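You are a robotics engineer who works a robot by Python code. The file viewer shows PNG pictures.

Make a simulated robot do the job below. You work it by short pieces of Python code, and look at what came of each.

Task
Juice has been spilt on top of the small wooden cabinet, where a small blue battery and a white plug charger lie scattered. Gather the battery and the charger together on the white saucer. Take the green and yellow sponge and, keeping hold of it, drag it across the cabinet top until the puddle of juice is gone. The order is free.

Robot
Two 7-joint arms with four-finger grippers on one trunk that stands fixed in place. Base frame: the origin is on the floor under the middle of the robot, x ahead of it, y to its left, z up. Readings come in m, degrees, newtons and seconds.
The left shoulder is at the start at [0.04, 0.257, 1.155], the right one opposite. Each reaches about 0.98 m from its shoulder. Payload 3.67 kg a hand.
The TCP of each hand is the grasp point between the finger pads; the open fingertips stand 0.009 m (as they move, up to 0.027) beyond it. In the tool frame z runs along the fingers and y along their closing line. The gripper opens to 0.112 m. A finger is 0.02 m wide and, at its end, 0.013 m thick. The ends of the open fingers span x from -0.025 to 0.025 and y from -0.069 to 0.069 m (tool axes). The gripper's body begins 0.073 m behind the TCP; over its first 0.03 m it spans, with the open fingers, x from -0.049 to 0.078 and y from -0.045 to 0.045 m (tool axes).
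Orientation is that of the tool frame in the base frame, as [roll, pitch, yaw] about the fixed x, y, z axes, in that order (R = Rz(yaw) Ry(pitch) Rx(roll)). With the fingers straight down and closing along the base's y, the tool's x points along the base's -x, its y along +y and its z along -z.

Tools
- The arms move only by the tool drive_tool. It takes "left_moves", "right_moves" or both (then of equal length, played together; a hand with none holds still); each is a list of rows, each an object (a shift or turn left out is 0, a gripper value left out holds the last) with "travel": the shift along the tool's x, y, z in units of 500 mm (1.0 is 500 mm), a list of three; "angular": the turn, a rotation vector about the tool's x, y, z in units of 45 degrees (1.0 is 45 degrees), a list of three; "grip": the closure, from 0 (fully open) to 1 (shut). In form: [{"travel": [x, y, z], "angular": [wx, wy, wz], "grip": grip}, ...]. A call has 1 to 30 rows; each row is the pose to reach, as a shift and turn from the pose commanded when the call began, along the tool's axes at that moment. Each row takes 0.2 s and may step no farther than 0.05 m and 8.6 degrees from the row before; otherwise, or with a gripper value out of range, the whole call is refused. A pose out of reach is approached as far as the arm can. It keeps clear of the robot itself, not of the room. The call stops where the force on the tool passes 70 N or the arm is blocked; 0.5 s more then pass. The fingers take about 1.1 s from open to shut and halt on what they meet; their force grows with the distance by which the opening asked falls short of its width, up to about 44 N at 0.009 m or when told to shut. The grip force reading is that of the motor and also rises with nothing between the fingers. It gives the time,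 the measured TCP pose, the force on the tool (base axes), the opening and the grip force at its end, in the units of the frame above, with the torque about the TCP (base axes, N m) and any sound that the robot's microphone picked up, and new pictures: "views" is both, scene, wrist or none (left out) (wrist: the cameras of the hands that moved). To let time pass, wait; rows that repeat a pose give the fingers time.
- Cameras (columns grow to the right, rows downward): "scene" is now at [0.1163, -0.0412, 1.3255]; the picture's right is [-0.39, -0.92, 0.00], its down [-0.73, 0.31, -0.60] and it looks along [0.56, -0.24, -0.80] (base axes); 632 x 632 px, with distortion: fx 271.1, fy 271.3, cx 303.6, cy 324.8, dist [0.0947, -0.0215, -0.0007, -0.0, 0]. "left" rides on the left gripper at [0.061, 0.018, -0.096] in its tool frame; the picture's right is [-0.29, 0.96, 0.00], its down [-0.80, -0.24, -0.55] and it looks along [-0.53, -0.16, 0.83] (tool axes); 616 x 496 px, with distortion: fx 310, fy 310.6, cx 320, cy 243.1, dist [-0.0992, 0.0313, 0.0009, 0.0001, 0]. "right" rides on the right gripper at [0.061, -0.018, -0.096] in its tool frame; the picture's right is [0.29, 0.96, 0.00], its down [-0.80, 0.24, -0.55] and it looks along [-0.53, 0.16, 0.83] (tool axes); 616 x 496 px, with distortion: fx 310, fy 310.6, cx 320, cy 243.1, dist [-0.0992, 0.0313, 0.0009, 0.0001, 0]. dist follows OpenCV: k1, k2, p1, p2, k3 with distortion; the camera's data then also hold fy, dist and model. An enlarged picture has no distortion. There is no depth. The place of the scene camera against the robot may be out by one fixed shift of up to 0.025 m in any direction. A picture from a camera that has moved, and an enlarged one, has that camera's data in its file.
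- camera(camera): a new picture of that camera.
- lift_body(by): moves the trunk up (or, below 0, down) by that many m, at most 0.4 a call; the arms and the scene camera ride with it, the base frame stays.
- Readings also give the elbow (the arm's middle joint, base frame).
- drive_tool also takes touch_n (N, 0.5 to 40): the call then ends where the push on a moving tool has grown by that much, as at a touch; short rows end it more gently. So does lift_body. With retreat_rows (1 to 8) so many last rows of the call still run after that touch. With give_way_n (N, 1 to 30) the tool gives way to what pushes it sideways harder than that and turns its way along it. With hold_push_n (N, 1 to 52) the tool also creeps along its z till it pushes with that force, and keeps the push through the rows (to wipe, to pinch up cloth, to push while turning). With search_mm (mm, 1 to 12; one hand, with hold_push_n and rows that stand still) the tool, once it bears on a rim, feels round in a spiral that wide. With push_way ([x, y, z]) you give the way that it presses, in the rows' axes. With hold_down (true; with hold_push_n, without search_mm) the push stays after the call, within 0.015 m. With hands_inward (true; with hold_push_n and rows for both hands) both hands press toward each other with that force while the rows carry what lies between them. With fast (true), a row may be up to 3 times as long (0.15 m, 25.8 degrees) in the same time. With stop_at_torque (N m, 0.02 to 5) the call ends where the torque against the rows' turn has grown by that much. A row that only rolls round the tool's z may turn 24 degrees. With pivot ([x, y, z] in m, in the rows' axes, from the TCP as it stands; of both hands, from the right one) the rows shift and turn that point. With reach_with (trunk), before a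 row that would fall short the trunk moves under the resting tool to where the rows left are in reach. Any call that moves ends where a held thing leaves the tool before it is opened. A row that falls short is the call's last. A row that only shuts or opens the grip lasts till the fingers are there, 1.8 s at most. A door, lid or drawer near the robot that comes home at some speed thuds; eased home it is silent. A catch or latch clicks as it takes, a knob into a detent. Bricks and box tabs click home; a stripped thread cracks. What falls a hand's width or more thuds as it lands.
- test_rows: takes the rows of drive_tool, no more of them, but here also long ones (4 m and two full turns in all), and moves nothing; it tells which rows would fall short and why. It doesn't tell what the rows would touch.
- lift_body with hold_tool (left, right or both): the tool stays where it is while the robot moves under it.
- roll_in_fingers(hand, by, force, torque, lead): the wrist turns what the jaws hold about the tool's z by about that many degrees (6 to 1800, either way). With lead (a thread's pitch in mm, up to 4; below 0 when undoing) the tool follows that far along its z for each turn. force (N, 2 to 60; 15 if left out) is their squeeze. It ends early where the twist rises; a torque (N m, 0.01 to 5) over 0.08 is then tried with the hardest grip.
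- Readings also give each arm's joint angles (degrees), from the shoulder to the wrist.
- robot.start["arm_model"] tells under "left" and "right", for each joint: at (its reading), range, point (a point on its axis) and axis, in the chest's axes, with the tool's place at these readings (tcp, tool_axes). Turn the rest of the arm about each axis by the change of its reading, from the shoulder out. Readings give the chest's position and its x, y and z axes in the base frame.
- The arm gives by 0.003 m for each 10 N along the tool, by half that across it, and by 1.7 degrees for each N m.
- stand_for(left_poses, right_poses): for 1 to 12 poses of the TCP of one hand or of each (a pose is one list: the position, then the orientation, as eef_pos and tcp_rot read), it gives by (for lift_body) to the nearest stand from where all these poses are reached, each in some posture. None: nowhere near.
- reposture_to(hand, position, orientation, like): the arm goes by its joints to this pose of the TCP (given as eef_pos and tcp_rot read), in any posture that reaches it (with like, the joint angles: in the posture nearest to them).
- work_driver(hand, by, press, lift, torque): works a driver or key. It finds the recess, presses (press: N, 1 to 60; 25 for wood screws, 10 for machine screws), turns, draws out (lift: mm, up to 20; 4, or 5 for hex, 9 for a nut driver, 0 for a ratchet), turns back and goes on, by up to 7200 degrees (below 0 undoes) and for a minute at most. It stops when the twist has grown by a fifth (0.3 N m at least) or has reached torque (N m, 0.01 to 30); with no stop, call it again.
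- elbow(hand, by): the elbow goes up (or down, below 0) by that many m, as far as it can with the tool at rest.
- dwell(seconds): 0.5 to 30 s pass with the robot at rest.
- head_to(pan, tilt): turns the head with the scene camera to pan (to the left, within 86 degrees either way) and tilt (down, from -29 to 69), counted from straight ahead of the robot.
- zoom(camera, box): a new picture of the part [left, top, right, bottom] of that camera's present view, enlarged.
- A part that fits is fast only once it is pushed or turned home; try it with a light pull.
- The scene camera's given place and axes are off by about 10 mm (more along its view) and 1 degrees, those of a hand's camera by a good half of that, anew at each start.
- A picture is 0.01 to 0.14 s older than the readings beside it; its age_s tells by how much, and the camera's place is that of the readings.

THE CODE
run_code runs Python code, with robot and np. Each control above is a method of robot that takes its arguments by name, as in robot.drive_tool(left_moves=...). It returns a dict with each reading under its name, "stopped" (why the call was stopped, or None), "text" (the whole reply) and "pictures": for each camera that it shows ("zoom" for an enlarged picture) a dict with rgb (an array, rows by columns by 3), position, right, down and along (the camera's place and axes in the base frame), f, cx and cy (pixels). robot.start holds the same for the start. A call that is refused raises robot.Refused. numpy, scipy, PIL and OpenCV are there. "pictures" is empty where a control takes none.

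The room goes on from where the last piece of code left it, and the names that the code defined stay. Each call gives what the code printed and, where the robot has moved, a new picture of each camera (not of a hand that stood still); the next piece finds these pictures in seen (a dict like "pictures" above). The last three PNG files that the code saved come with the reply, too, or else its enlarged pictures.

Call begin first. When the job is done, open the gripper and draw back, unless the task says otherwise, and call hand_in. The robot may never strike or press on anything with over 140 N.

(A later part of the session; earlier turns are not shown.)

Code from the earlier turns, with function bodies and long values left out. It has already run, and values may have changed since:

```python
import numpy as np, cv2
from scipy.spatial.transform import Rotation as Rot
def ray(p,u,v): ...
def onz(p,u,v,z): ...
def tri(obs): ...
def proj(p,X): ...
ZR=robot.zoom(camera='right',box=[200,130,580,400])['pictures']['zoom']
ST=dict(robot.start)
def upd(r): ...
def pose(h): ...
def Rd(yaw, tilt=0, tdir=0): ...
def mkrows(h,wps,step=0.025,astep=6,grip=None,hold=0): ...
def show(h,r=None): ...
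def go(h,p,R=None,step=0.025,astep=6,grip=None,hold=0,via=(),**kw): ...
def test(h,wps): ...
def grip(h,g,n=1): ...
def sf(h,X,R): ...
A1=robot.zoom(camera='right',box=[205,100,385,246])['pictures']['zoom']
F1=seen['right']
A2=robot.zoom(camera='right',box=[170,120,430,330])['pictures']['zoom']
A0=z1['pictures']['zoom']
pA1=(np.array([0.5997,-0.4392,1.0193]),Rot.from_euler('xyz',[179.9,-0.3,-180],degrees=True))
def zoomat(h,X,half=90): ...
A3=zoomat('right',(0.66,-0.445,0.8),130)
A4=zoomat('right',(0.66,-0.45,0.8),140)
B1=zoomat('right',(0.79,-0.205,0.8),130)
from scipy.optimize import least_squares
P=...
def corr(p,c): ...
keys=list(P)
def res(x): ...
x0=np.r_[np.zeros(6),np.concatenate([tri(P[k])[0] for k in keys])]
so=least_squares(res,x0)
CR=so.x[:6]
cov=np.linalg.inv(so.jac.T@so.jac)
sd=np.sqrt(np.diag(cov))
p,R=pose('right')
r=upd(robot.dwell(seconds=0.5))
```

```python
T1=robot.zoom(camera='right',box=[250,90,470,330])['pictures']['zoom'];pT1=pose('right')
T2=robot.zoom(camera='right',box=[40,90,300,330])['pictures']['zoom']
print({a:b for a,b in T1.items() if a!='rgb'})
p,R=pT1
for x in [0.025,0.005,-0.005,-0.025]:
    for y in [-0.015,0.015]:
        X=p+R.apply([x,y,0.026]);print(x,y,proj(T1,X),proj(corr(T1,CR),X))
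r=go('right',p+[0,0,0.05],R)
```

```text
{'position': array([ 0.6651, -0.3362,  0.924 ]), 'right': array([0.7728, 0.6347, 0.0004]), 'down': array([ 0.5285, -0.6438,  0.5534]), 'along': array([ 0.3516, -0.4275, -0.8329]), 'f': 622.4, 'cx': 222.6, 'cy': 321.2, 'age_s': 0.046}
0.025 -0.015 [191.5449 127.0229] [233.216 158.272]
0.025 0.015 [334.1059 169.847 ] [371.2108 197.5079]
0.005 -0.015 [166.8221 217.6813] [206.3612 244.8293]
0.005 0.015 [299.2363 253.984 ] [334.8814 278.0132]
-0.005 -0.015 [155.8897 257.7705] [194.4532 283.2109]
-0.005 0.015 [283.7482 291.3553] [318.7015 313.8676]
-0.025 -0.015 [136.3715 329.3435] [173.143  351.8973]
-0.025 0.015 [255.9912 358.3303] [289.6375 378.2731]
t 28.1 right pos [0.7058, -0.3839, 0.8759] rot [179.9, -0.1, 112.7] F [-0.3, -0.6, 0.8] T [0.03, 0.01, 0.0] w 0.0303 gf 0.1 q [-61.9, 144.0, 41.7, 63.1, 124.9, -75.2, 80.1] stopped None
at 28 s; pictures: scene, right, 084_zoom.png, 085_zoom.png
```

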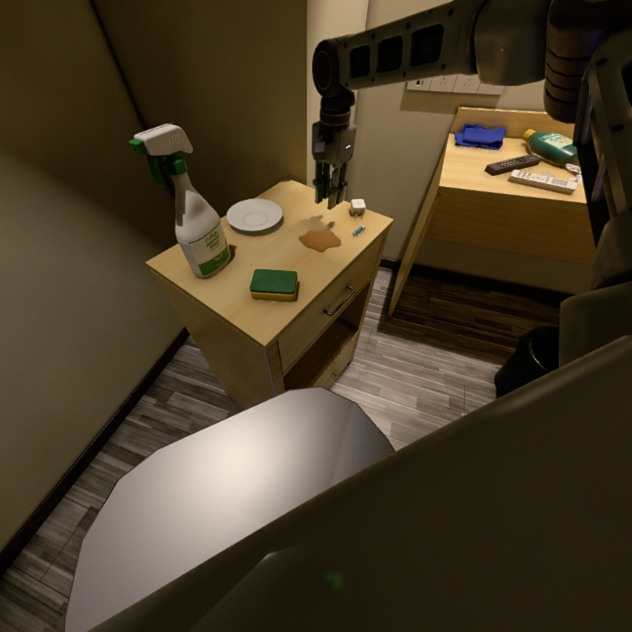

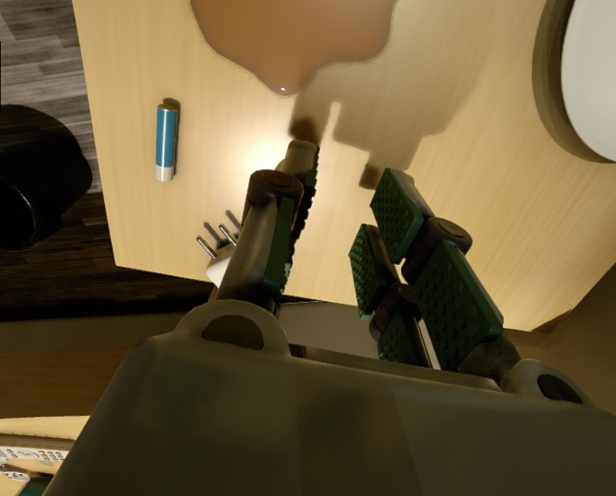

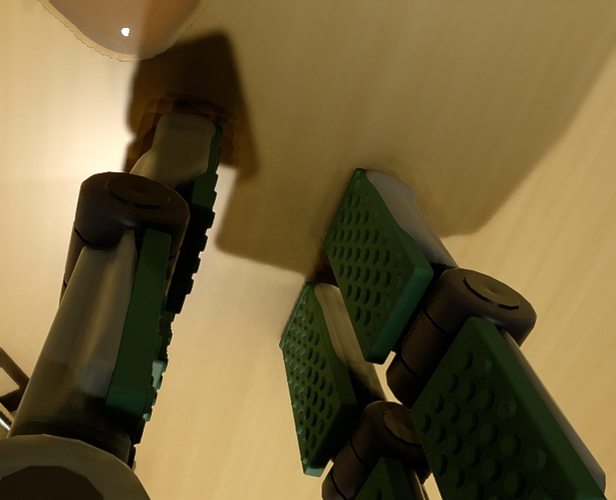

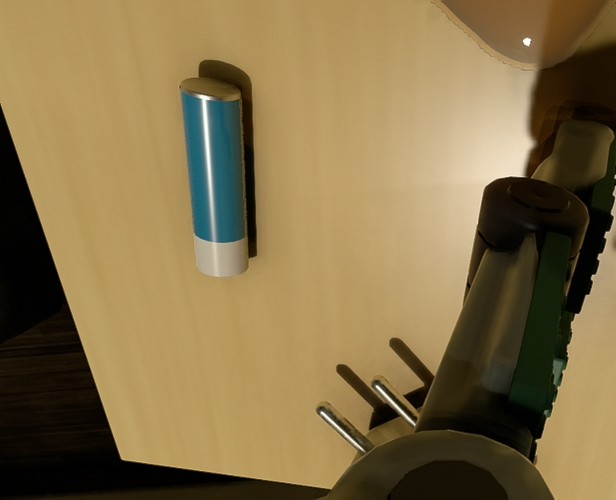

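```python
P['bat-']+= [(T2,209,88)]
P['band']+= [(T2,220,236)]
P['prongL']+= [(T2,323,408)]
P['prongR']+= [(T2,377,382)]
P['corner']+= [(T2,122,460)]
FT=[(T1,pT1,(0.025,-0.0152,None),220,127),(T1,pT1,(0.025,0.0152,None),359,168),(T1,pT1,(0.005,0.0152,None),324,247),(T1,pT1,(-0.005,0.0152,None),307,283),(T1,pT1,(-0.025,0.0152,None),279,345),
(F1,pA1,(0.025,-0.056,0.009),211,130),(F1,pA1,(0.025,0.056,0.009),485,211),(F1,pA1,(0.005,0.056,0.009),459,248),(F1,pA1,(-0.005,0.056,0.009),446,265),(F1,pA1,(-0.025,0.056,0.009),428,295)]
def res2(x):
    out=list(res(x[:-1]));c=x[:6];zt=x[-1];zT=0.8275-zt
    out.append((zt-0.026)/0.002)
    for p,(pp,R),t,u,v in FT:
        t=np.array([t[0],t[1],zt if t[2] is None else t[2]])
        out+=list((proj(corr(p,c),pp+R.apply(t))-[u,v])/(p['f']*0.008))
    X={k:x[6+3*i:9+3*i] for i,k in enumerate(keys)}
    out+=[(X['corner'][2]-zT)/0.002,(X['bat-'][2]-zT-0.0052)/0.001]
    return np.array(out)
so=least_squares(res2,np.r_[so.x[:6+3*len(keys)],0.026]);CR=so.x[:6]
print('after',np.sqrt(np.mean(so.fun**2)),CR[:3],np.degrees(CR[3:]),so.x[-1])
print(so.fun[-23:])
for i,k in enumerate(keys): print(k,so.x[6+3*i:9+3*i],np.array(tri([(corr(p,CR),u,v) for p,u,v in P[k]])[1]))
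```

```text
after 0.8422656650263067 [-0.0067  0.0022 -0.0079] [-0.1064 -0.0614  0.0815] 0.026895383526246878
[ 0.4477  1.0435 -0.2644  0.0632 -0.3799  0.1583 -0.2964  0.4716 -0.3941
  0.5052  0.0115  0.457   0.0284 -0.5569 -0.1585  0.1586  0.1233  0.9513
  0.0904  0.0966  0.2638 -0.6469 -0.2589]
bat- [ 0.6121 -0.4125  0.8055] [0.0006 0.001  0.0015 0.0003 0.0008 0.0004]
band [ 0.625  -0.4438  0.8057] [0.0009 0.0009 0.0013 0.0002 0.0006 0.0001]
prongL [ 0.6655 -0.4726  0.8113] [0.0009 0.0013 0.0017 0.0002 0.0009 0.0004]
prongR [ 0.6726 -0.4552  0.8114] [0.0007 0.0012 0.0016 0.0003 0.0007 0.0004]
text2 [ 0.7035 -0.4779  0.8228] [0.0003 0.001  0.0015 0.0006 0.0006]
corner [ 0.6266 -0.5466  0.7993] [0.0016 0.0014 0.0003 0.0006]
saucer [ 0.7881 -0.2046  0.8024] [0.0011 0.0011]
at 28 s; pictures: none, as the robot has not moved
```

```python
ZT=0.8006
c=lambda p:corr(p,CR)
for nm,p,pts_ in [('A2',A2,[(187,264),(262,311),(201,381),(126,335)]),('A3',A3,[(302,378),(381,346),(425,421),(349,452)]),('A4',A4,[(213,207),(238,316),(130,335),(101,243)])]:
    Q=np.array([onz(c(p),u,v,0.822) for u,v in pts_]);print(nm,Q[:,:2].round(4).tolist(),Q.mean(0))
rimB=[(121,262),(175,148),(250,100),(340,85),(430,99),(505,152),(540,245),(500,340),(420,396),(325,416),(210,390),(145,330)]
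rimR=[(226,362),(240,335),(285,318),(330,326),(347,350),(335,377),(295,396),(250,390)]
def rr(x):
    o=[]
    for p,L in [(B1,rimB),(ZR,rimR)]:
        for u,v in L:
            X=onz(c(p),u,v,x[2]);o.append(np.hypot(*(X[:2]-x[:2]))-x[3])
    return o
s_=least_squares(rr,[0.788,-0.205,0.815,0.07]);print(s_.x,np.std(s_.fun))
for z_ in [0.803,0.806,0.809]:
    Q=np.array([onz(c(B1),u,v,z_) for u,v in [(241,258),(406,250),(325,190),(322,320)]]);print(z_,Q.mean(0),np.linalg.norm(Q[0]-Q[1]))
pud=[(425,165),(470,188),(530,180),(538,230),(553,255),(530,290),(515,321),(485,315),(433,334),(405,295),(360,262),(375,195)]
PUD=np.array([onz(c(A0),u,v,ZT) for u,v in pud]);print(PUD[:,:2],PUD.mean(0))
```

```text
A2 [[0.6785, -0.4843], [0.6907, -0.4548], [0.7304, -0.4706], [0.716, -0.5013]] [ 0.7039 -0.4777  0.822 ]
A3 [[0.6788, -0.4842], [0.692, -0.4544], [0.7295, -0.4704], [0.7171, -0.5019]] [ 0.7043 -0.4777  0.822 ]
A4 [[0.6768, -0.4922], [0.6942, -0.4569], [0.731, -0.4721], [0.715, -0.5029]] [ 0.7042 -0.481   0.822 ]
[ 0.7915 -0.2025  0.815   0.0755] 0.0008952163274602311
0.803 [ 0.7891 -0.2039  0.803 ] 0.06223751491073765
0.806 [ 0.7872 -0.2052  0.806 ] 0.061381015349303514
0.809 [ 0.7853 -0.2065  0.809 ] 0.06052451578786937
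[[ 0.5941 -0.3575]
 [ 0.5999 -0.3338]
 [ 0.588  -0.309 ]
 [ 0.6128 -0.295 ]
 [ 0.6243 -0.2826]
 [ 0.6473 -0.2853]
 [ 0.6677 -0.2852]
 [ 0.6684 -0.3009]
 [ 0.6875 -0.3218]
 [ 0.6677 -0.3431]
 [ 0.6547 -0.37  ]
 [ 0.616  -0.3744]] [ 0.6357 -0.3216  0.8006]
at 28 s; pictures: none, as the robot has not moved
```

```python
BAT=np.array([0.6206,-0.4331])
r=go('right',(*BAT,0.88),Rd(-67.6),hold=1)
r=go('right',(*BAT,0.848),Rd(-67.6),step=0.01,hold=2)
H=robot.zoom(camera='right',box=[240,80,460,300])['pictures']['zoom']
test('right',[((*BAT,0.90),Rd(-67.6)),((0.795,-0.2,0.90),Rd(-80,15,10)),((0.80,-0.2,0.83),Rd(-80,15,10))])
```

```text
t 29.6 right pos [0.6215, -0.4365, 0.8777] rot [179.9, 0.5, 112.1] F [0.3, -0.1, 0.2] T [-0.01, -0.01, 0.02] w 0.0303 gf 0.0 q [-48.7, 129.1, 34.9, 83.9, 117.2, -73.5, 84.7] stopped None
t 30.6 right pos [0.6194, -0.4312, 0.8505] rot [180.0, -0.2, 112.8] F [-0.9, -0.5, 0.0] T [0.03, 0.0, -0.01] w 0.0303 gf 0.2 q [-51.3, 129.2, 34.7, 84.3, 117.2, -70.8, 84.5] stopped None
right hand would fall short: row 6, 7, 8, 9 (row 6: joint 1, 2 at its end (1 is at the shoulder); short by 0.047 m and 3.0 degrees; another posture of the arm reaches the last pose; with reach_with the robot looks for a place from which the rows are in reach)
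at 31 s; pictures: scene, right, 090_zoom.png
```

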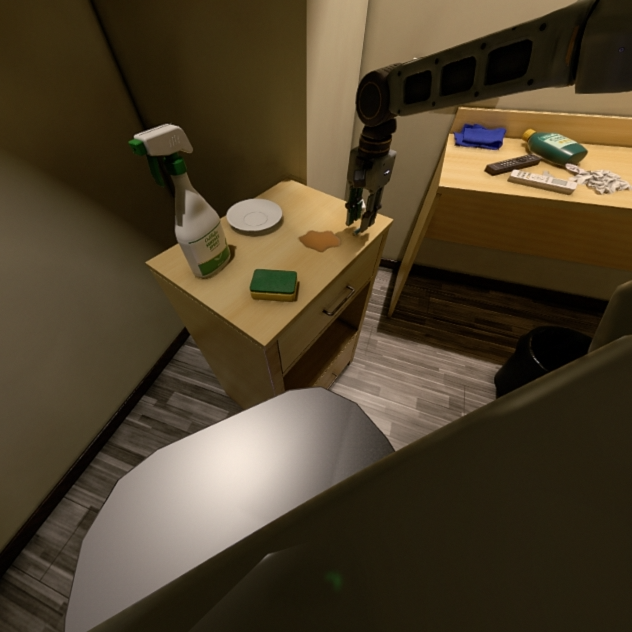

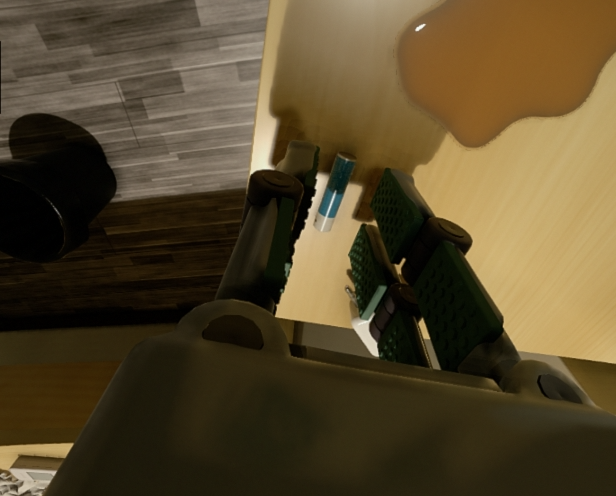

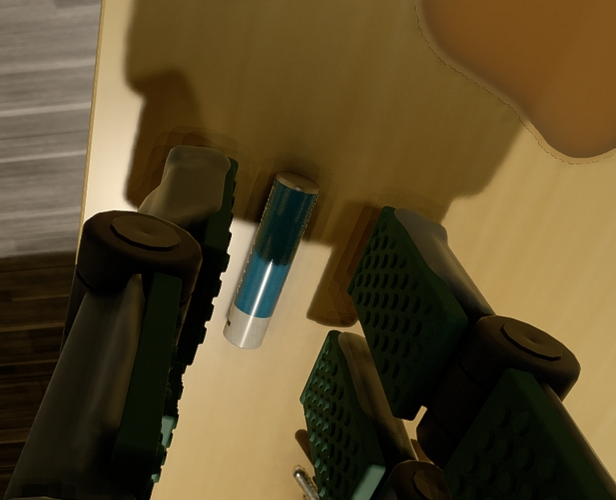

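```python
print('battery now',onz(c(H),297,183,ZT+0.0052),onz(c(H),252,312,ZT+0.0085))
AM=robot.start['arm_model']
def fk(h,q,chest=None):
    m=AM[h];R=np.eye(3);t=np.zeros(3);el=None
    for i in range(7):
        a=np.array(m['axis'][i]);pt=np.array(m['point'][i])
        Ri=Rot.from_rotvec(a/np.linalg.norm(a)*np.radians(q[i]-m['at'][i])).as_matrix()
        if i==3: el=R@pt+t
        t=R@(pt-Ri@pt)+t;R=R@Ri
    C=np.array(ST['chest axes']).T;cp=np.array(ST['chest position']) if chest is None else np.array(chest)
    return cp+C@(R@np.array(m['tcp'])+t),Rot.from_matrix(C@R@np.array(m['tool_axes']).T),cp+C@el
p,R,e=fk('right',ST['right_joint angles']);print(p,R.as_euler('xyz',degrees=True),e,ST['right_elbow'])
def ik(h,p,R,q0,chest=None,w=1e-4):
    lo,hi=np.array(AM[h]['range']).T
    def f(q):
        a,B,_=fk(h,q,chest)
        return np.r_[a-p,0.3*(R.inv()*B).as_rotvec(),w*np.radians(q-q0)]
    s=least_squares(f,np.clip(q0,lo+1,hi-1),bounds=(lo,hi),x_scale=50)
    return s.x,np.linalg.norm(s.fun[:6]),fk(h,s.x,chest)[2]
q0=np.array([90,30,-70,80,-90,80,0.])
rng=np.random.default_rng(0);lo,hi=np.array(AM['right']['range']).T
for nm,X,Q in [('saucer',(0.80,-0.2,0.83),Rd(-80,15,10)),('bat',(*BAT,0.83),Rd(-67.6))]:
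    print(nm);L=[]
    for i in range(25):
        q,er,el=ik('right',np.array(X),Q,rng.uniform(lo,hi))
        if er<0.001: L.append((min((q-lo).min(),(hi-q).min()),q,el))
    for m_,q,el in sorted(L,key=lambda a:-a[0])[:8]: print(round(m_),q.round(0),el.round(2))
```

```text
battery now [ 0.6134 -0.4152  0.8058] [ 0.6254 -0.4451  0.8091]
[ 0.6166 -0.4285  0.8558] [179.7741  -0.0918 112.7284] [ 0.2419 -0.5152  1.1933] [0.2416, -0.5155, 1.1933]
saucer
44 [  94.   23. -103.   52.  -85.   69.  -71.] [ 0.38 -0.36  1.08]
42 [  95.   23. -105.   52.   97.  -69.  108.] [ 0.38 -0.36  1.09]
42 [  95.   23. -105.   52.  -83.   69.  -72.] [ 0.38 -0.36  1.09]
31 [  76.   21.  -64.   52. -117.   84.  -74.] [ 0.37 -0.36  1.  ]
18 [ 61.  -5.   2.  52.  -2. -97.  82.] [ 0.36 -0.23  0.92]
0 [ 111.   12. -147.   52.  139.  -54.  100.] [ 0.37 -0.31  1.17]
0 [  68.  -23.   42.   52.  138.   91. -113.] [ 0.36 -0.14  0.96]
0 [ 108.  -23.  138.   52. -123.  -58.   62.] [ 0.36 -0.14  1.15]
bat
31 [  98.   61. -103.   83.   95.  -84.   89.] [ 0.24 -0.55  1.09]
30 [  96.   61. -101.   83.   94.  -85.   89.] [ 0.24 -0.55  1.08]
29 [ 109.   59. -118.   83.  -79.   80.  -92.] [ 0.24 -0.54  1.12]
27 [ 90.  62. -92.  83.  90. -88.  89.] [ 0.24 -0.55  1.06]
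26 [ 89.  62. -90.  83. -90.  89. -91.] [ 0.24 -0.55  1.06]
24 [ 83.  61. -82.  83.  87. -91.  89.] [ 0.24 -0.55  1.05]
18 [ 69.  59. -63.  83.  78. -97.  88.] [ 0.24 -0.54  1.01]
4 [ 124.   51. -143.   83.  115.  -70.   85.] [ 0.25 -0.52  1.18]
at 31 s; pictures: none, as the robot has not moved
```

```python
r=go('right',(0.44,-0.45,1.04),Rd(-67.6),via=[((*BAT,0.93),None)],hold=1)
qa=np.array(ST['right_joint angles'])
qb,er,el=ik('right',np.array([0.44,-0.45,1.04]),Rd(-67.6),np.array([95,75,-100,115,95,-95,100.]));print(qb,er,el)
for s_ in np.linspace(0,1,9):
    p,R,e=fk('right',qa+(qb-qa)*s_);print(p,R.apply([0,0,1]),e)
```

```text
t 34.0 right pos [0.441, -0.4502, 1.0411] rot [179.9, 0.2, 112.1] F [0.2, 0.3, -0.1] T [-0.04, 0.0, 0.04] w 0.0303 gf 0.1 q [-6.9, 103.0, 28.1, 110.4, 109.7, -104.2, 94.6] stopped None
[ 111.7718   82.97    -85.4246  109.7011  102.1366 -113.5766   96.9984] 1.6402970647482843e-08 [ 0.1077 -0.6009  1.0955]
[ 0.4363 -0.4486  1.0441] [ 0.0072 -0.0034 -1.    ] [ 0.0785 -0.595   1.1549]
[ 0.4241 -0.4727  1.0416] [ 0.0125  0.0173 -0.9998] [ 0.0601 -0.6002  1.1404]
[ 0.4158 -0.487   1.0353] [ 0.0153  0.0473 -0.9988] [ 0.0499 -0.6041  1.1225]
[ 0.4128 -0.4918  1.0278] [ 0.0154  0.0776 -0.9969] [ 0.0482 -0.6066  1.1045]
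[ 0.4147 -0.4887  1.0217] [ 0.0126  0.0998 -0.9949] [ 0.0541 -0.6078  1.0893]
[ 0.4202 -0.48    1.019 ] [ 0.0076  0.1067 -0.9943] [ 0.0658 -0.6077  1.0797]
[ 0.4276 -0.4687  1.0211] [ 0.0024  0.0932 -0.9956] [ 0.0806 -0.6063  1.0772]
[ 0.4347 -0.4577  1.0282] [-0.0007  0.0573 -0.9984] [ 0.0956 -0.604   1.0826]
[ 0.44 -0.45  1.04] [ 0. -0. -1.] [ 0.1077 -0.6009  1.0955]
at 34 s; pictures: scene, right
```

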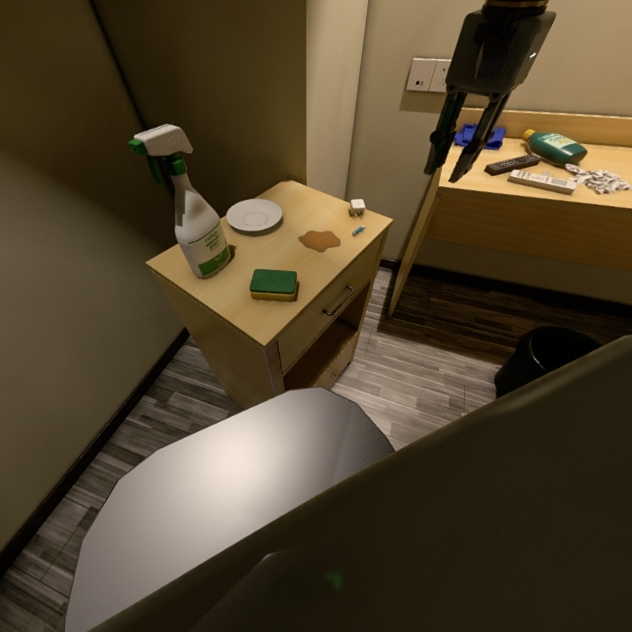

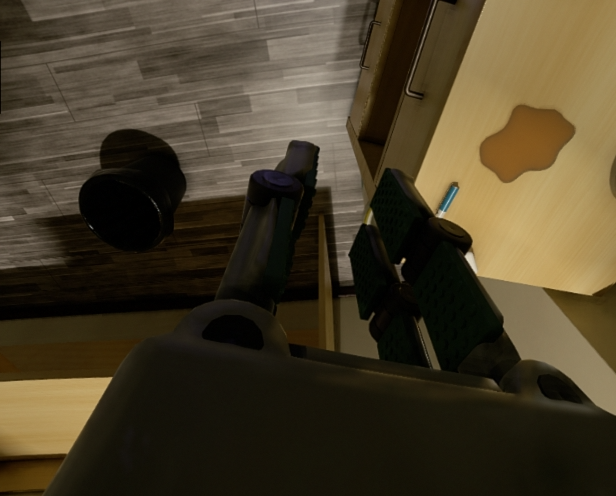

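```python
qb,er,el=ik('right',np.array([0.47,-0.45,1.0]),Rd(-67.6),np.array([112,75,-100,110,100,-100,95.]));print(qb,er,el)
r=upd(robot.reposture_to(hand='right',position=[0.47,-0.45,1.0],orientation=Rd(-67.6).as_euler('xyz',degrees=True).tolist(),like=qb.tolist()));show('right')
BAT=np.array([0.6215,-0.4350])
r=go('right',(*BAT,0.88),Rd(-67.8),hold=2)
test('right',[((*BAT,0.83),Rd(-67.6)),((*BAT,0.90),Rd(-67.6)),((0.795,-0.2,0.90),Rd(-80,15,10)),((0.80,-0.2,0.83),Rd(-80,15,10))])
print(ST['right_elbow'],ST['chest position'])
```

```text
[ 116.2991   81.1041  -96.9167  107.485    99.9166 -106.9182   95.2251] 7.238761136689821e-09 [ 0.1179 -0.5983  1.0999]
t 42.0 right pos [0.4711, -0.4503, 0.9983] rot [-180.0, -0.4, 112.2] F [0.2, 0.3, -0.5] T [-0.01, 0.02, -0.01] w 0.0303 gf 0.0 q [104.8, 81.8, -84.4, 108.3, 99.0, -108.3, 95.9] stopped None
t 44.3 right pos [0.6205, -0.4342, 0.8814] rot [-179.9, 0.2, 112.2] F [0.4, -0.9, -0.4] T [0.01, 0.0, 0.0] w 0.0303 gf 0.0 q [92.7, 62.0, -89.0, 83.9, 90.5, -93.4, 89.7] stopped None
every row is in reach
[0.2342, -0.551, 1.0844] [0.0039, -0.0001, 1.0719]
at 44 s; pictures: scene, right
```

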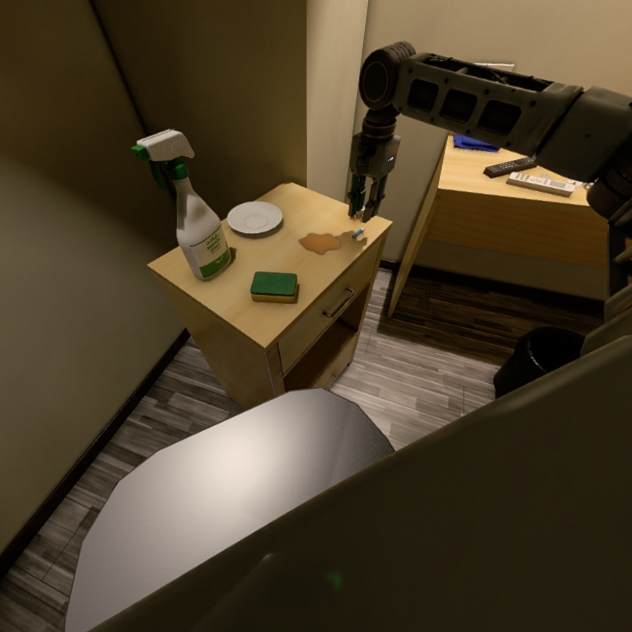

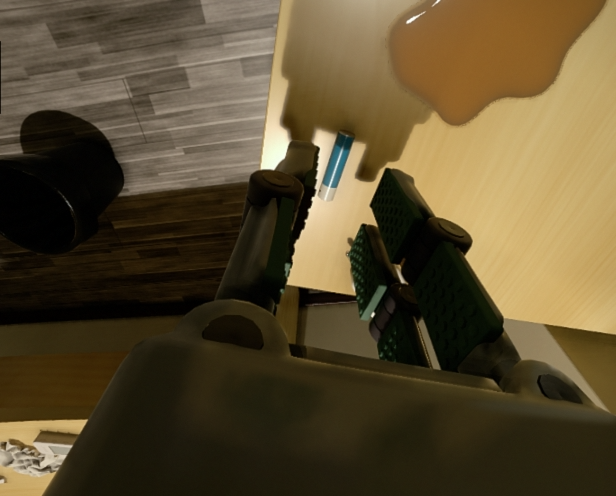

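```python
r=go('right',(*BAT,0.842),Rd(-67.8),step=0.012,hold=2)
r=upd(robot.dwell(seconds=0.5));show('right')
r=go('right',(*BAT,0.8295),Rd(-67.8),step=0.003,hold=2,touch_n=5)
H=robot.zoom(camera='right',box=[240,80,460,300])['pictures']['zoom']
```

```text
t 45.6 right pos [0.6219, -0.435, 0.8426] rot [-179.9, 0.2, 112.2] F [-0.5, 0.3, -0.5] T [-0.03, -0.03, -0.03] w 0.0303 gf 0.0 q [89.1, 62.0, -89.5, 83.7, 89.3, -89.5, 89.5] stopped None
t 46.1 right pos [0.6219, -0.4351, 0.8429] rot [-179.9, 0.2, 112.2] F [-0.4, -0.1, -0.3] T [-0.03, 0.0, 0.02] w 0.0303 gf 0.0 q [89.1, 62.0, -89.5, 83.7, 89.3, -89.6, 89.5] stopped None
t 47.7 right pos [0.6207, -0.4362, 0.8296] rot [179.8, -0.2, 112.2] F [1.1, 0.6, 0.0] T [-0.03, -0.01, 0.03] w 0.0303 gf 0.0 q [87.7, 62.1, -89.5, 83.6, 89.2, -88.0, 89.3] stopped None
at 48 s; pictures: scene, right, 102_zoom.png
```

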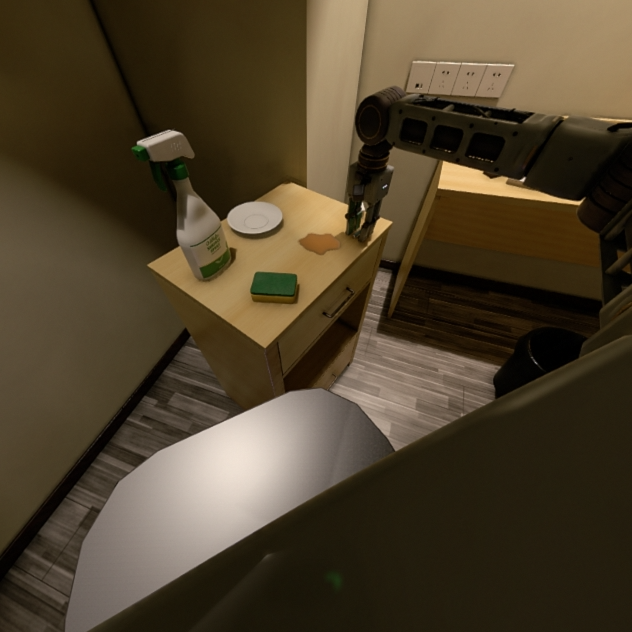

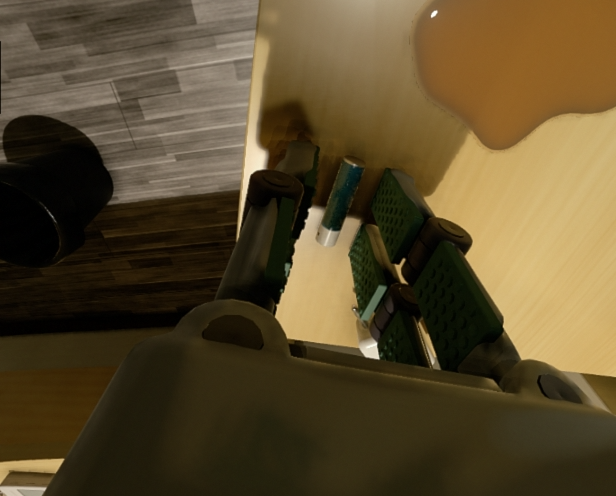

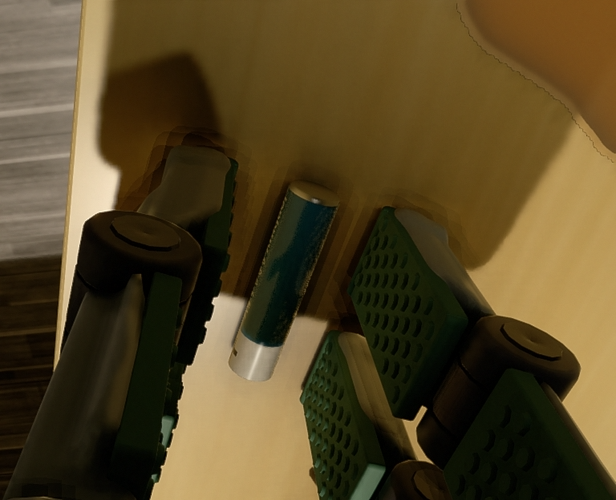

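```python
r=upd(robot.drive_tool(right_moves=[{'travel':[0,0,0.001/0.5]}]*2));show('right')
r=grip('right',0.95)
r=upd(robot.dwell(seconds=0.5));show('right')
p,R=pose('right')
r=go('right',p+[0,0,0.04],R,step=0.008,hold=1)
H=robot.zoom(camera='right',box=[240,80,460,300])['pictures']['zoom']
```

```text
t 48.4 right pos [0.6207, -0.4366, 0.8277] rot [179.8, -0.2, 112.2] F [0.5, 0.2, -1.4] T [0.02, 0.04, 0.0] w 0.0303 gf 0.1 q [87.6, 62.1, -90.1, 83.5, 89.2, -87.3, 89.2] stopped None
t 49.6 right pos [0.6211, -0.4369, 0.8281] rot [179.9, -0.3, 112.2] F [-0.5, -0.2, 1.3] T [0.01, -0.02, -0.01] w 0.0099 gf 17.6 q [87.6, 62.0, -90.0, 83.3, 89.3, -87.5, 89.1] stopped None
t 50.1 right pos [0.6211, -0.4368, 0.8281] rot [179.9, -0.3, 112.2] F [-1.1, 0.1, 0.3] T [-0.02, 0.0, -0.04] w 0.0099 gf 17.0 q [87.6, 62.0, -90.0, 83.3, 89.3, -87.5, 89.1] stopped None
t 51.5 right pos [0.6223, -0.4344, 0.8684] rot [179.9, -0.3, 112.2] F [0.5, 0.2, 0.4] T [-0.03, 0.0, 0.01] w 0.0099 gf 17.0 q [90.1, 61.9, -87.9, 83.3, 89.9, -91.8, 89.3] stopped None
at 52 s; pictures: scene, right, 108_zoom.png
```

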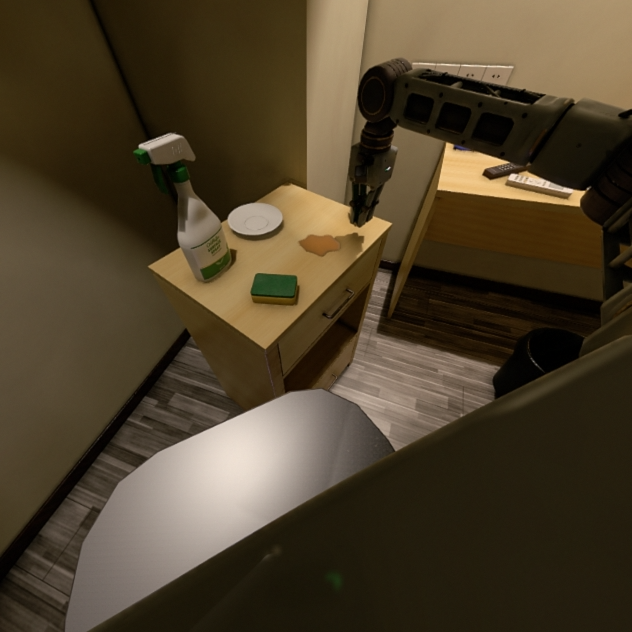

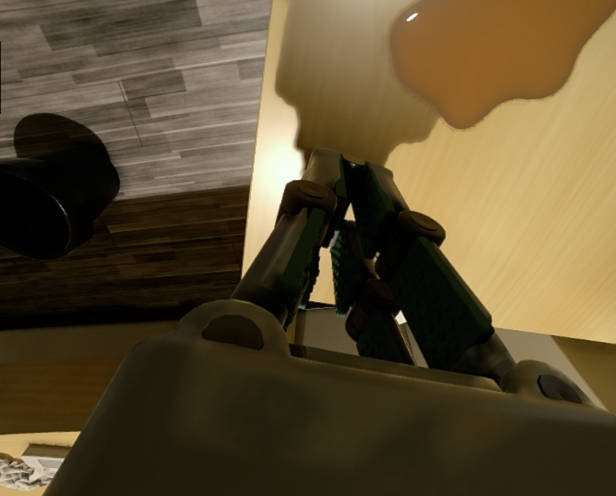

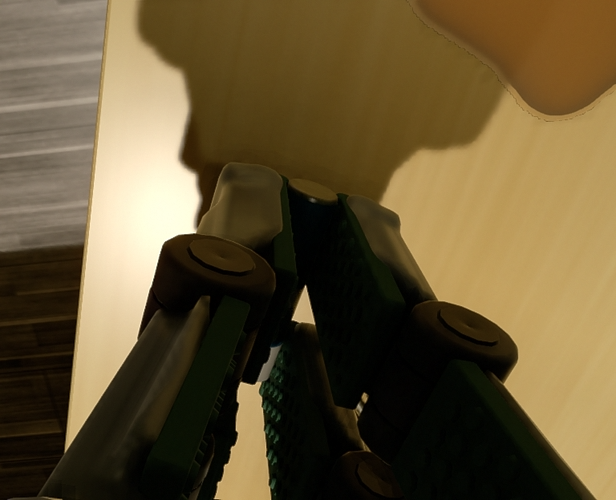

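```python
RB=Rd(-80,14,10)
tb=np.array([0.801,-0.2015,0.810])-RB.apply([0.002,0,0.0223]);print(tb)
r=go('right',tb+[0,0,0.05],RB,step=0.018,via=[((0.63,-0.42,0.895),None)],hold=2)
print(ST['right_elbow'],ST['chest position'])
```

```text
[ 0.796  -0.2044  0.8316]
t 55.7 right pos [0.7927, -0.2049, 0.8809] rot [166.1, 0.2, 100.3] F [-0.3, -0.4, 0.3] T [-0.01, -0.01, -0.01] w 0.0099 gf 16.9 q [90.6, 25.7, -86.8, 54.9, 83.6, -79.7, 109.1] stopped None
[0.3691, -0.3793, 1.0826] [0.0048, 0.0006, 1.0722]
at 56 s; pictures: scene, right
```

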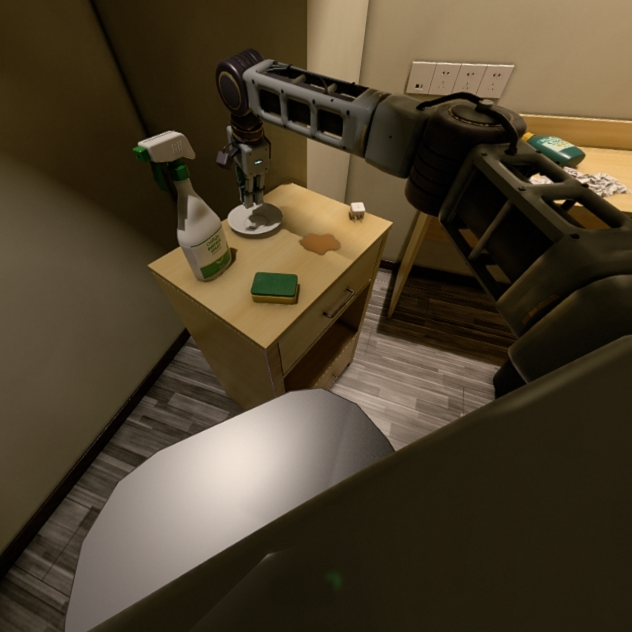

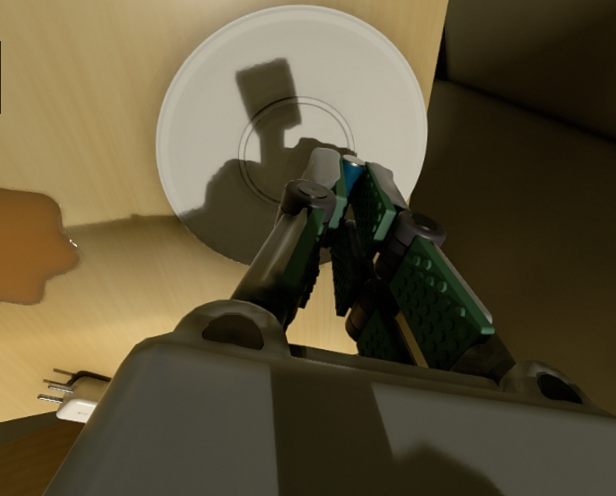

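```python
B2=seen['right']
rim2=[(156,135),(175,75),(230,25),(300,5),(365,22),(412,70),(428,130),(180,218),(222,255)]
def rr(x):
    o=[]
    for p,L in [(B1,rimB),(B2,rim2)]:
        for u,v in L:
            X=onz(c(p),u,v,x[2]);o.append(np.hypot(*(X[:2]-x[:2]))-x[3])
    return o
s_=least_squares(rr,[0.788,-0.205,0.815,0.07]);print(s_.x,np.std(s_.fun))
print(tri([(c(B1),323.5,254),(c(B2),298,153)]))
SC=s_.x[:2]
tb=np.r_[SC+0.011*np.array([0.985,0.174]),0.810]-RB.apply([0.002,0,0.0223]);print(tb)
r=go('right',tb+[0,0,0.02],RB,step=0.01,hold=2)
r=upd(robot.dwell(seconds=0.5));show('right')
r=go('right',tb+[0,0,-0.005],RB,step=0.0012,touch_n=3)
```

```text
[ 0.7891 -0.2044  0.8195  0.074 ] 0.0006254677175431605
(array([ 0.7895, -0.2035,  0.8006]), [0.0002803851965929543, 0.00028038519659306926])
[ 0.795  -0.2054  0.8316]
t 56.8 right pos [0.7979, -0.2044, 0.8503] rot [165.7, 0.1, 100.0] F [0.5, -0.3, -0.3] T [0.02, 0.02, -0.02] w 0.0099 gf 17.5 q [88.3, 25.2, -87.7, 53.8, 82.9, -76.7, 109.1] stopped None
t 57.3 right pos [0.7978, -0.2042, 0.8502] rot [165.7, 0.1, 100.0] F [-0.4, -0.3, 0.2] T [0.01, 0.02, -0.02] w 0.0099 gf 17.0 q [88.3, 25.2, -87.7, 53.8, 82.9, -76.7, 109.1] stopped None
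t 61.3 right pos [0.7945, -0.2049, 0.8351] rot [165.9, 0.0, 100.0] F [0.3, 1.1, 1.7] T [-0.04, -0.02, 0.02] w 0.0099 gf 17.6 q [86.8, 25.6, -87.5, 54.4, 82.3, -75.7, 109.3] stopped stopped in row 17 (right hand): the force on the tool changed by as much as was asked; the commanded pose now lies on the row's line, as far along as the tool got
at 61 s; pictures: scene, right
```

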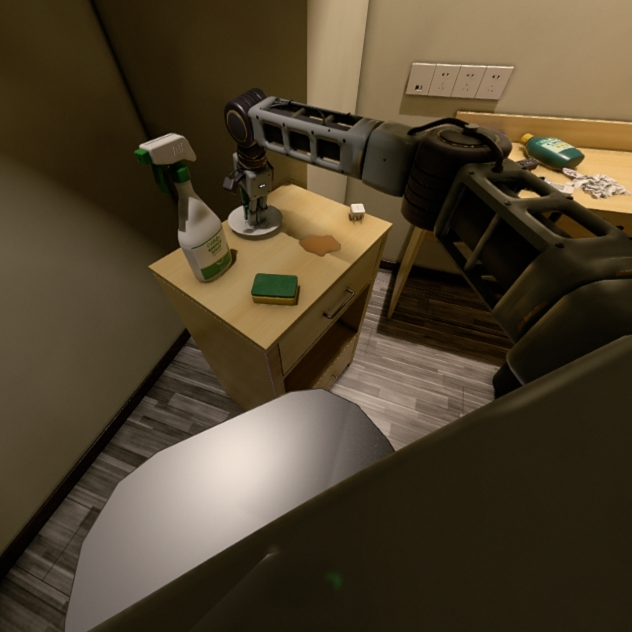

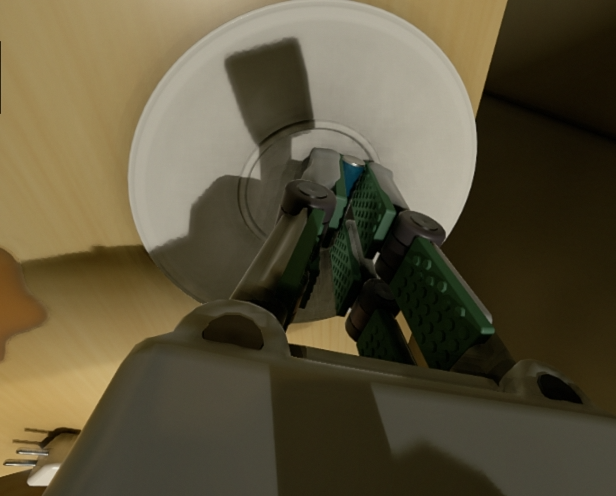

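```python
p,R=pose('right')
up=(R.inv().apply([0,0,0.001])/0.5).tolist()
r=upd(robot.drive_tool(right_moves=[{'travel':up,'grip':0.90},{'travel':up,'grip':0.87},{'travel':up,'grip':0.85},{'travel':up,'grip':0.85},{'travel':up,'grip':0.85}]));show('right')
r=upd(robot.dwell(seconds=1.0));show('right')
H=robot.zoom(camera='right',box=[220,80,460,300])['pictures']['zoom']
p,R=pose('right')
r=go('right',p-R.apply([0,0,0.06]),R,step=0.008,hold=1)
```

```text
t 63.2 right pos [0.7942, -0.2061, 0.8362] rot [166.3, -0.1, 100.0] F [-0.2, 0.1, 1.3] T [0.03, 0.03, 0.02] w 0.0167 gf 0.0 q [86.9, 25.3, -87.4, 53.8, 82.4, -76.1, 109.0] stopped None
t 64.2 right pos [0.7942, -0.2061, 0.8362] rot [166.3, -0.1, 100.0] F [0.0, -0.2, 1.0] T [-0.05, 0.04, 0.04] w 0.0167 gf 0.1 q [86.9, 25.3, -87.4, 53.9, 82.4, -76.1, 109.1] stopped None
t 66.9 right pos [0.7805, -0.2084, 0.8936] rot [166.3, -0.1, 100.0] F [-0.3, -0.8, 0.0] T [0.05, 0.01, 0.03] w 0.0167 gf 0.0 q [90.3, 28.5, -85.0, 59.6, 82.5, -81.4, 111.2] stopped None
at 67 s; pictures: scene, right, 118_zoom.png
```

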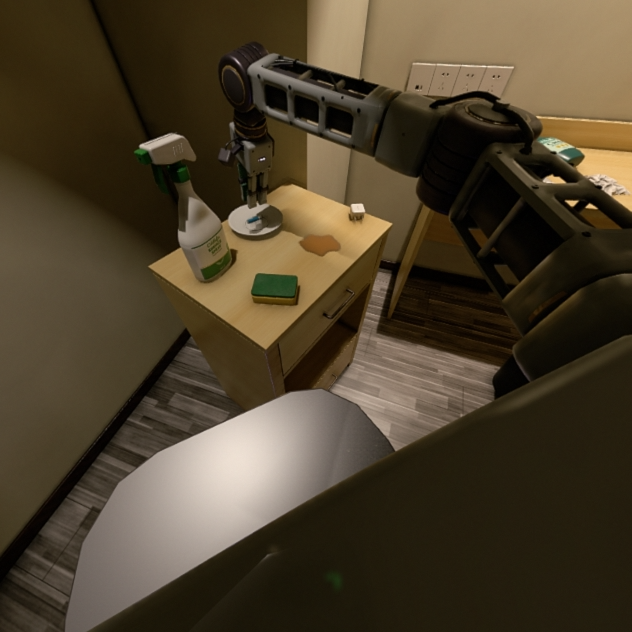

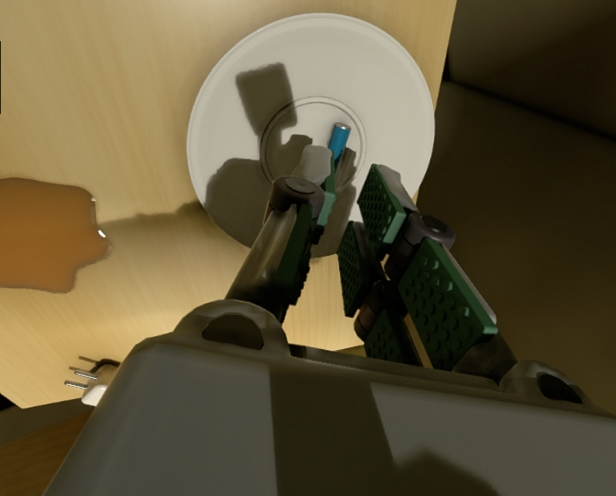

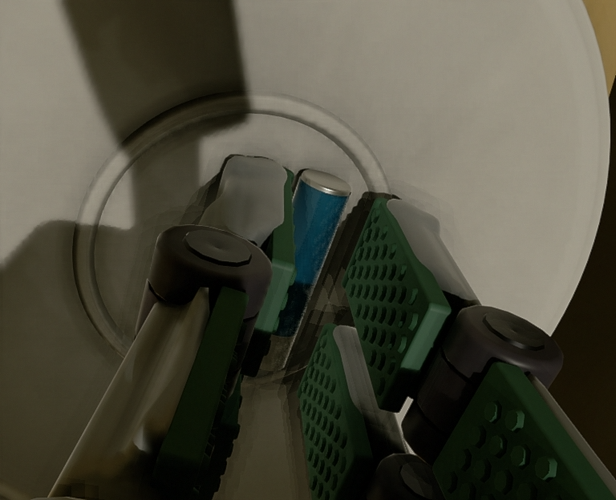

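```python
CH=np.array([0.7040,-0.4778])
RC=Rd(-23,8,-23)
tc=np.r_[CH,ZT+0.0095]-RC.apply([-0.002,0,0.0255]);print(tc)
test('right',[((0.74,-0.30,0.91),Rd(-50,10,0)),(tc+[0,0,0.06],RC),(tc,RC),(tc+[0,0,0.07],RC),((0.767,-0.208,0.90),Rd(10,6,10)),((0.767,-0.208,0.84),Rd(10,6,10))])
r=go('right',(0.73,-0.27,0.92),Rd(-20,10,0),hold=1,grip=0.5)
V1=zoomat('right',(0.79,-0.204,0.81),120)
r=go('right',tc-RC.apply([0,0,0.045]),RC,via=[((0.70,-0.45,0.91),RC)],step=0.02,hold=2)
H=robot.zoom(camera='right',box=[220,80,460,300])['pictures']['zoom']
```

```text
[ 0.6989 -0.4756  0.8351]
every row is in reach
t 69.6 right pos [0.7283, -0.2703, 0.9202] rot [176.5, 9.6, 159.5] F [-0.4, -0.5, 1.2] T [0.0, 0.0, 0.0] w 0.0557 gf 0.0 q [92.8, 39.2, -85.8, 71.2, 84.6, -87.6, 52.1] stopped None
t 73.1 right pos [0.6943, -0.4736, 0.8814] rot [179.9, 8.1, 157.2] F [-0.7, 0.9, -0.5] T [-0.03, 0.03, -0.01] w 0.0557 gf 0.1 q [92.3, 55.3, -89.1, 69.6, 85.4, -86.4, 37.1] stopped None
at 73 s; pictures: scene, right, 124_zoom.png, 126_zoom.png
```

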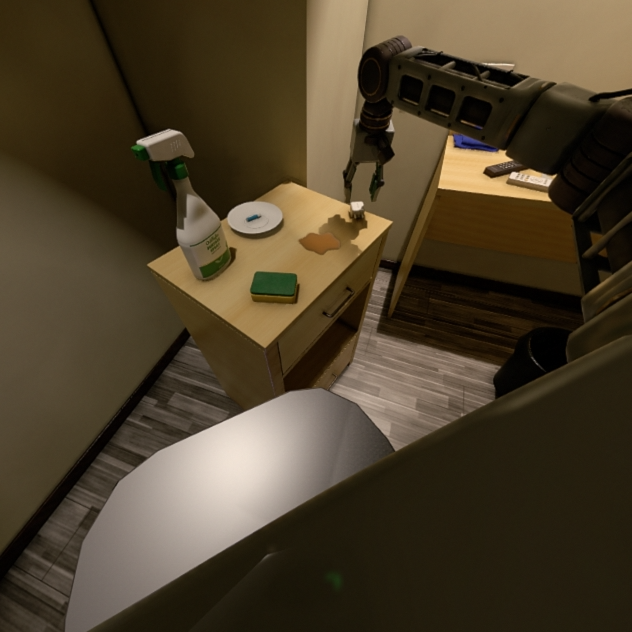

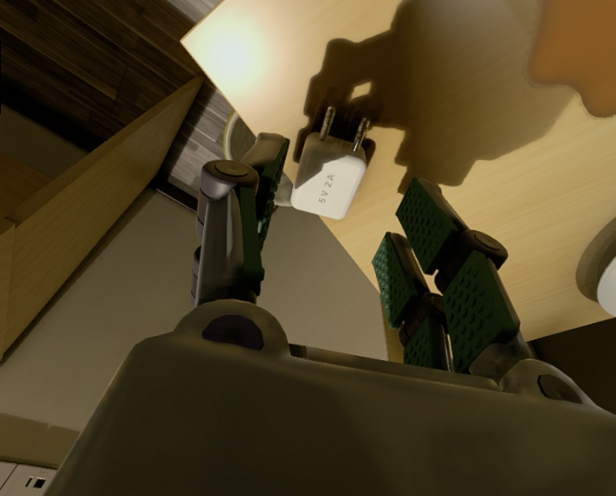

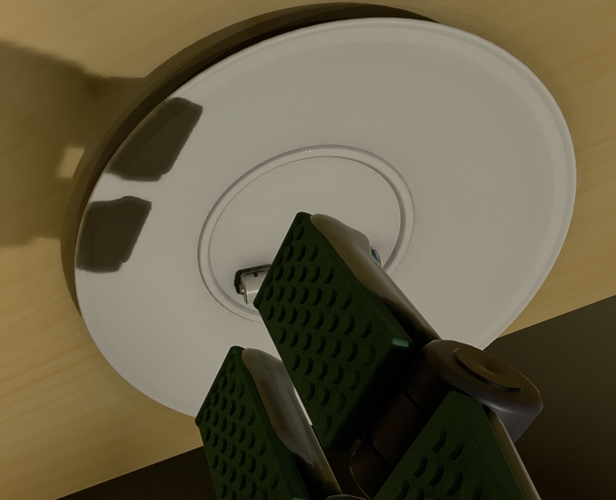

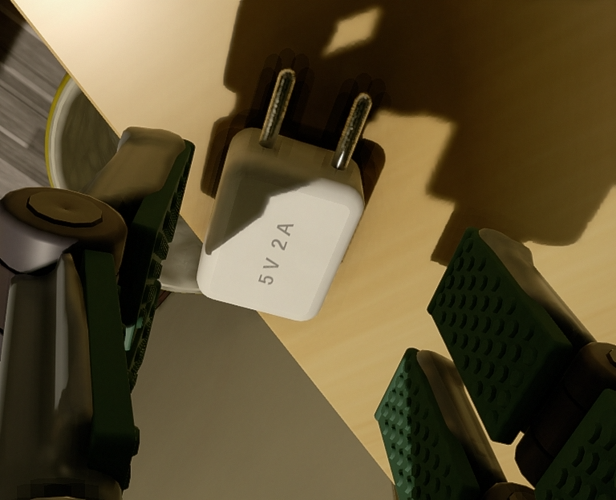

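```python
print(onz(c(H),280,247,0.8228),onz(c(H),286,74,0.8113),onz(c(H),364,98,0.8113))
print('battery ends',onz(c(V1),243,291,0.81),onz(c(V1),378,256,0.81))
r=go('right',tc-RC.apply([0,0,0.015]),RC,step=0.006,hold=2,touch_n=5)
r=go('right',tc,RC,step=0.004,hold=2,touch_n=5)
H=robot.zoom(camera='right',box=[220,80,460,300])['pictures']['zoom']
```

```text
[ 0.7039 -0.4784  0.8228] [ 0.6654 -0.4737  0.8113] [ 0.6726 -0.456   0.8113]
battery ends [ 0.8037 -0.2241  0.81  ] [ 0.7924 -0.1821  0.81  ]
t 74.9 right pos [0.6967, -0.4763, 0.8473] rot [-180.0, 8.0, 156.8] F [0.5, -0.4, 0.6] T [0.01, 0.02, -0.04] w 0.0557 gf 0.0 q [89.4, 55.0, -89.1, 68.8, 84.6, -83.6, 37.4] stopped None
t 76.3 right pos [0.6992, -0.4745, 0.8358] rot [180.0, 7.9, 157.2] F [-0.5, 0.5, 0.9] T [0.0, 0.01, 0.04] w 0.0557 gf 0.1 q [88.3, 54.5, -89.1, 68.0, 84.5, -82.5, 36.7] stopped None
at 76 s; pictures: scene, right, 130_zoom.png
```

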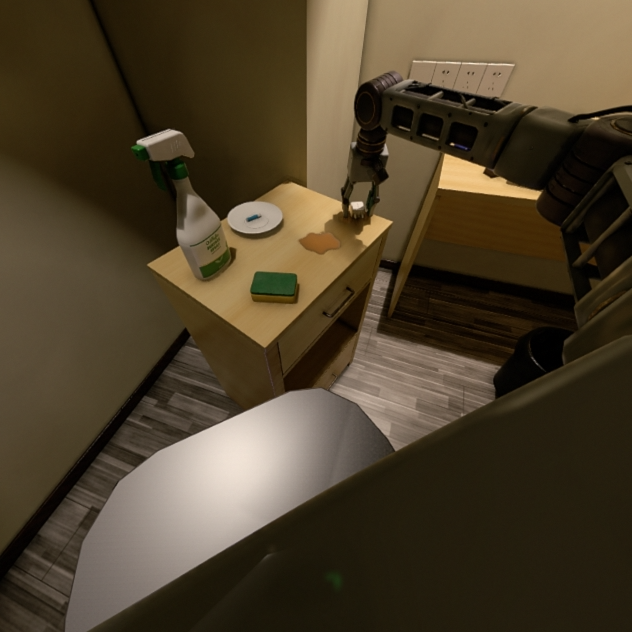

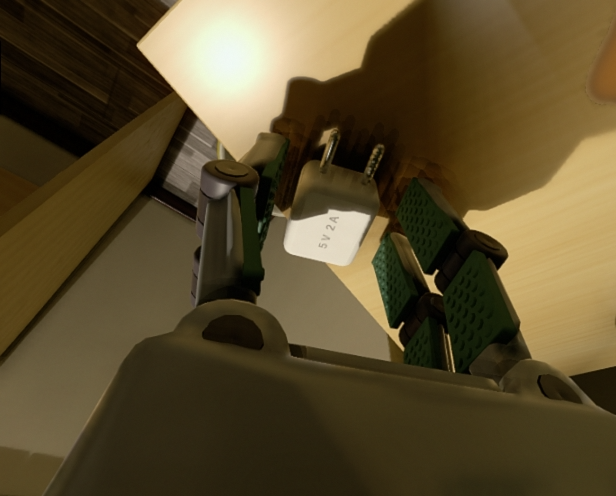

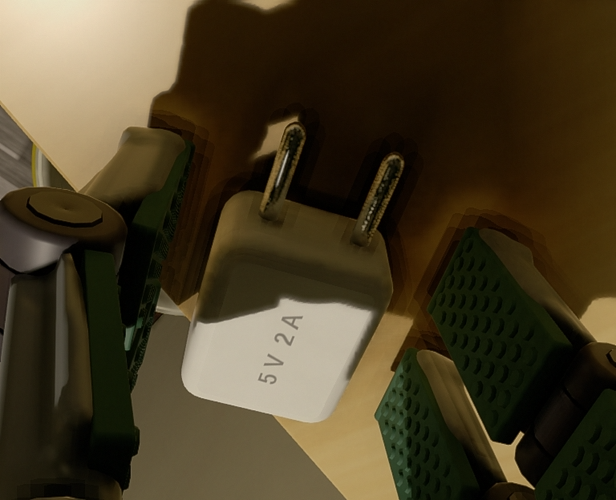

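```python
r=upd(robot.drive_tool(right_moves=[{'travel':[0,-0.001/0.5,0.001/0.5]}]*2));show('right')
r=grip('right',0.76)
r=upd(robot.dwell(seconds=0.5));show('right')
pG,RG=pose('right')
r=go('right',pG+[0,0,0.05],RG,step=0.008,hold=1)
H=robot.zoom(camera='right',box=[220,80,460,300])['pictures']['zoom']
```

```text
t 76.8 right pos [0.6991, -0.4763, 0.8341] rot [180.0, 7.9, 157.2] F [0.1, 0.0, -0.1] T [0.02, 0.0, 0.02] w 0.0557 gf 0.0 q [88.2, 54.6, -89.1, 68.0, 84.5, -82.4, 36.6] stopped None
t 77.6 right pos [0.6993, -0.4765, 0.8342] rot [179.9, 7.8, 157.2] F [-0.9, 0.2, -0.7] T [0.02, -0.04, 0.01] w 0.0358 gf 36.6 q [88.2, 54.5, -89.1, 67.8, 84.5, -82.5, 36.5] stopped None
t 78.1 right pos [0.6993, -0.4765, 0.8342] rot [180.0, 7.8, 157.2] F [-1.1, 0.0, 0.1] T [-0.03, 0.01, 0.01] w 0.0358 gf 36.5 q [88.2, 54.5, -89.1, 67.8, 84.5, -82.5, 36.5] stopped None
t 80.1 right pos [0.6992, -0.4743, 0.8853] rot [179.9, 7.8, 157.2] F [0.5, 0.7, -0.9] T [0.02, 0.02, 0.0] w 0.0358 gf 36.7 q [90.9, 54.3, -86.4, 67.7, 84.2, -87.6, 36.2] stopped None
at 80 s; pictures: scene, right, 136_zoom.png
```

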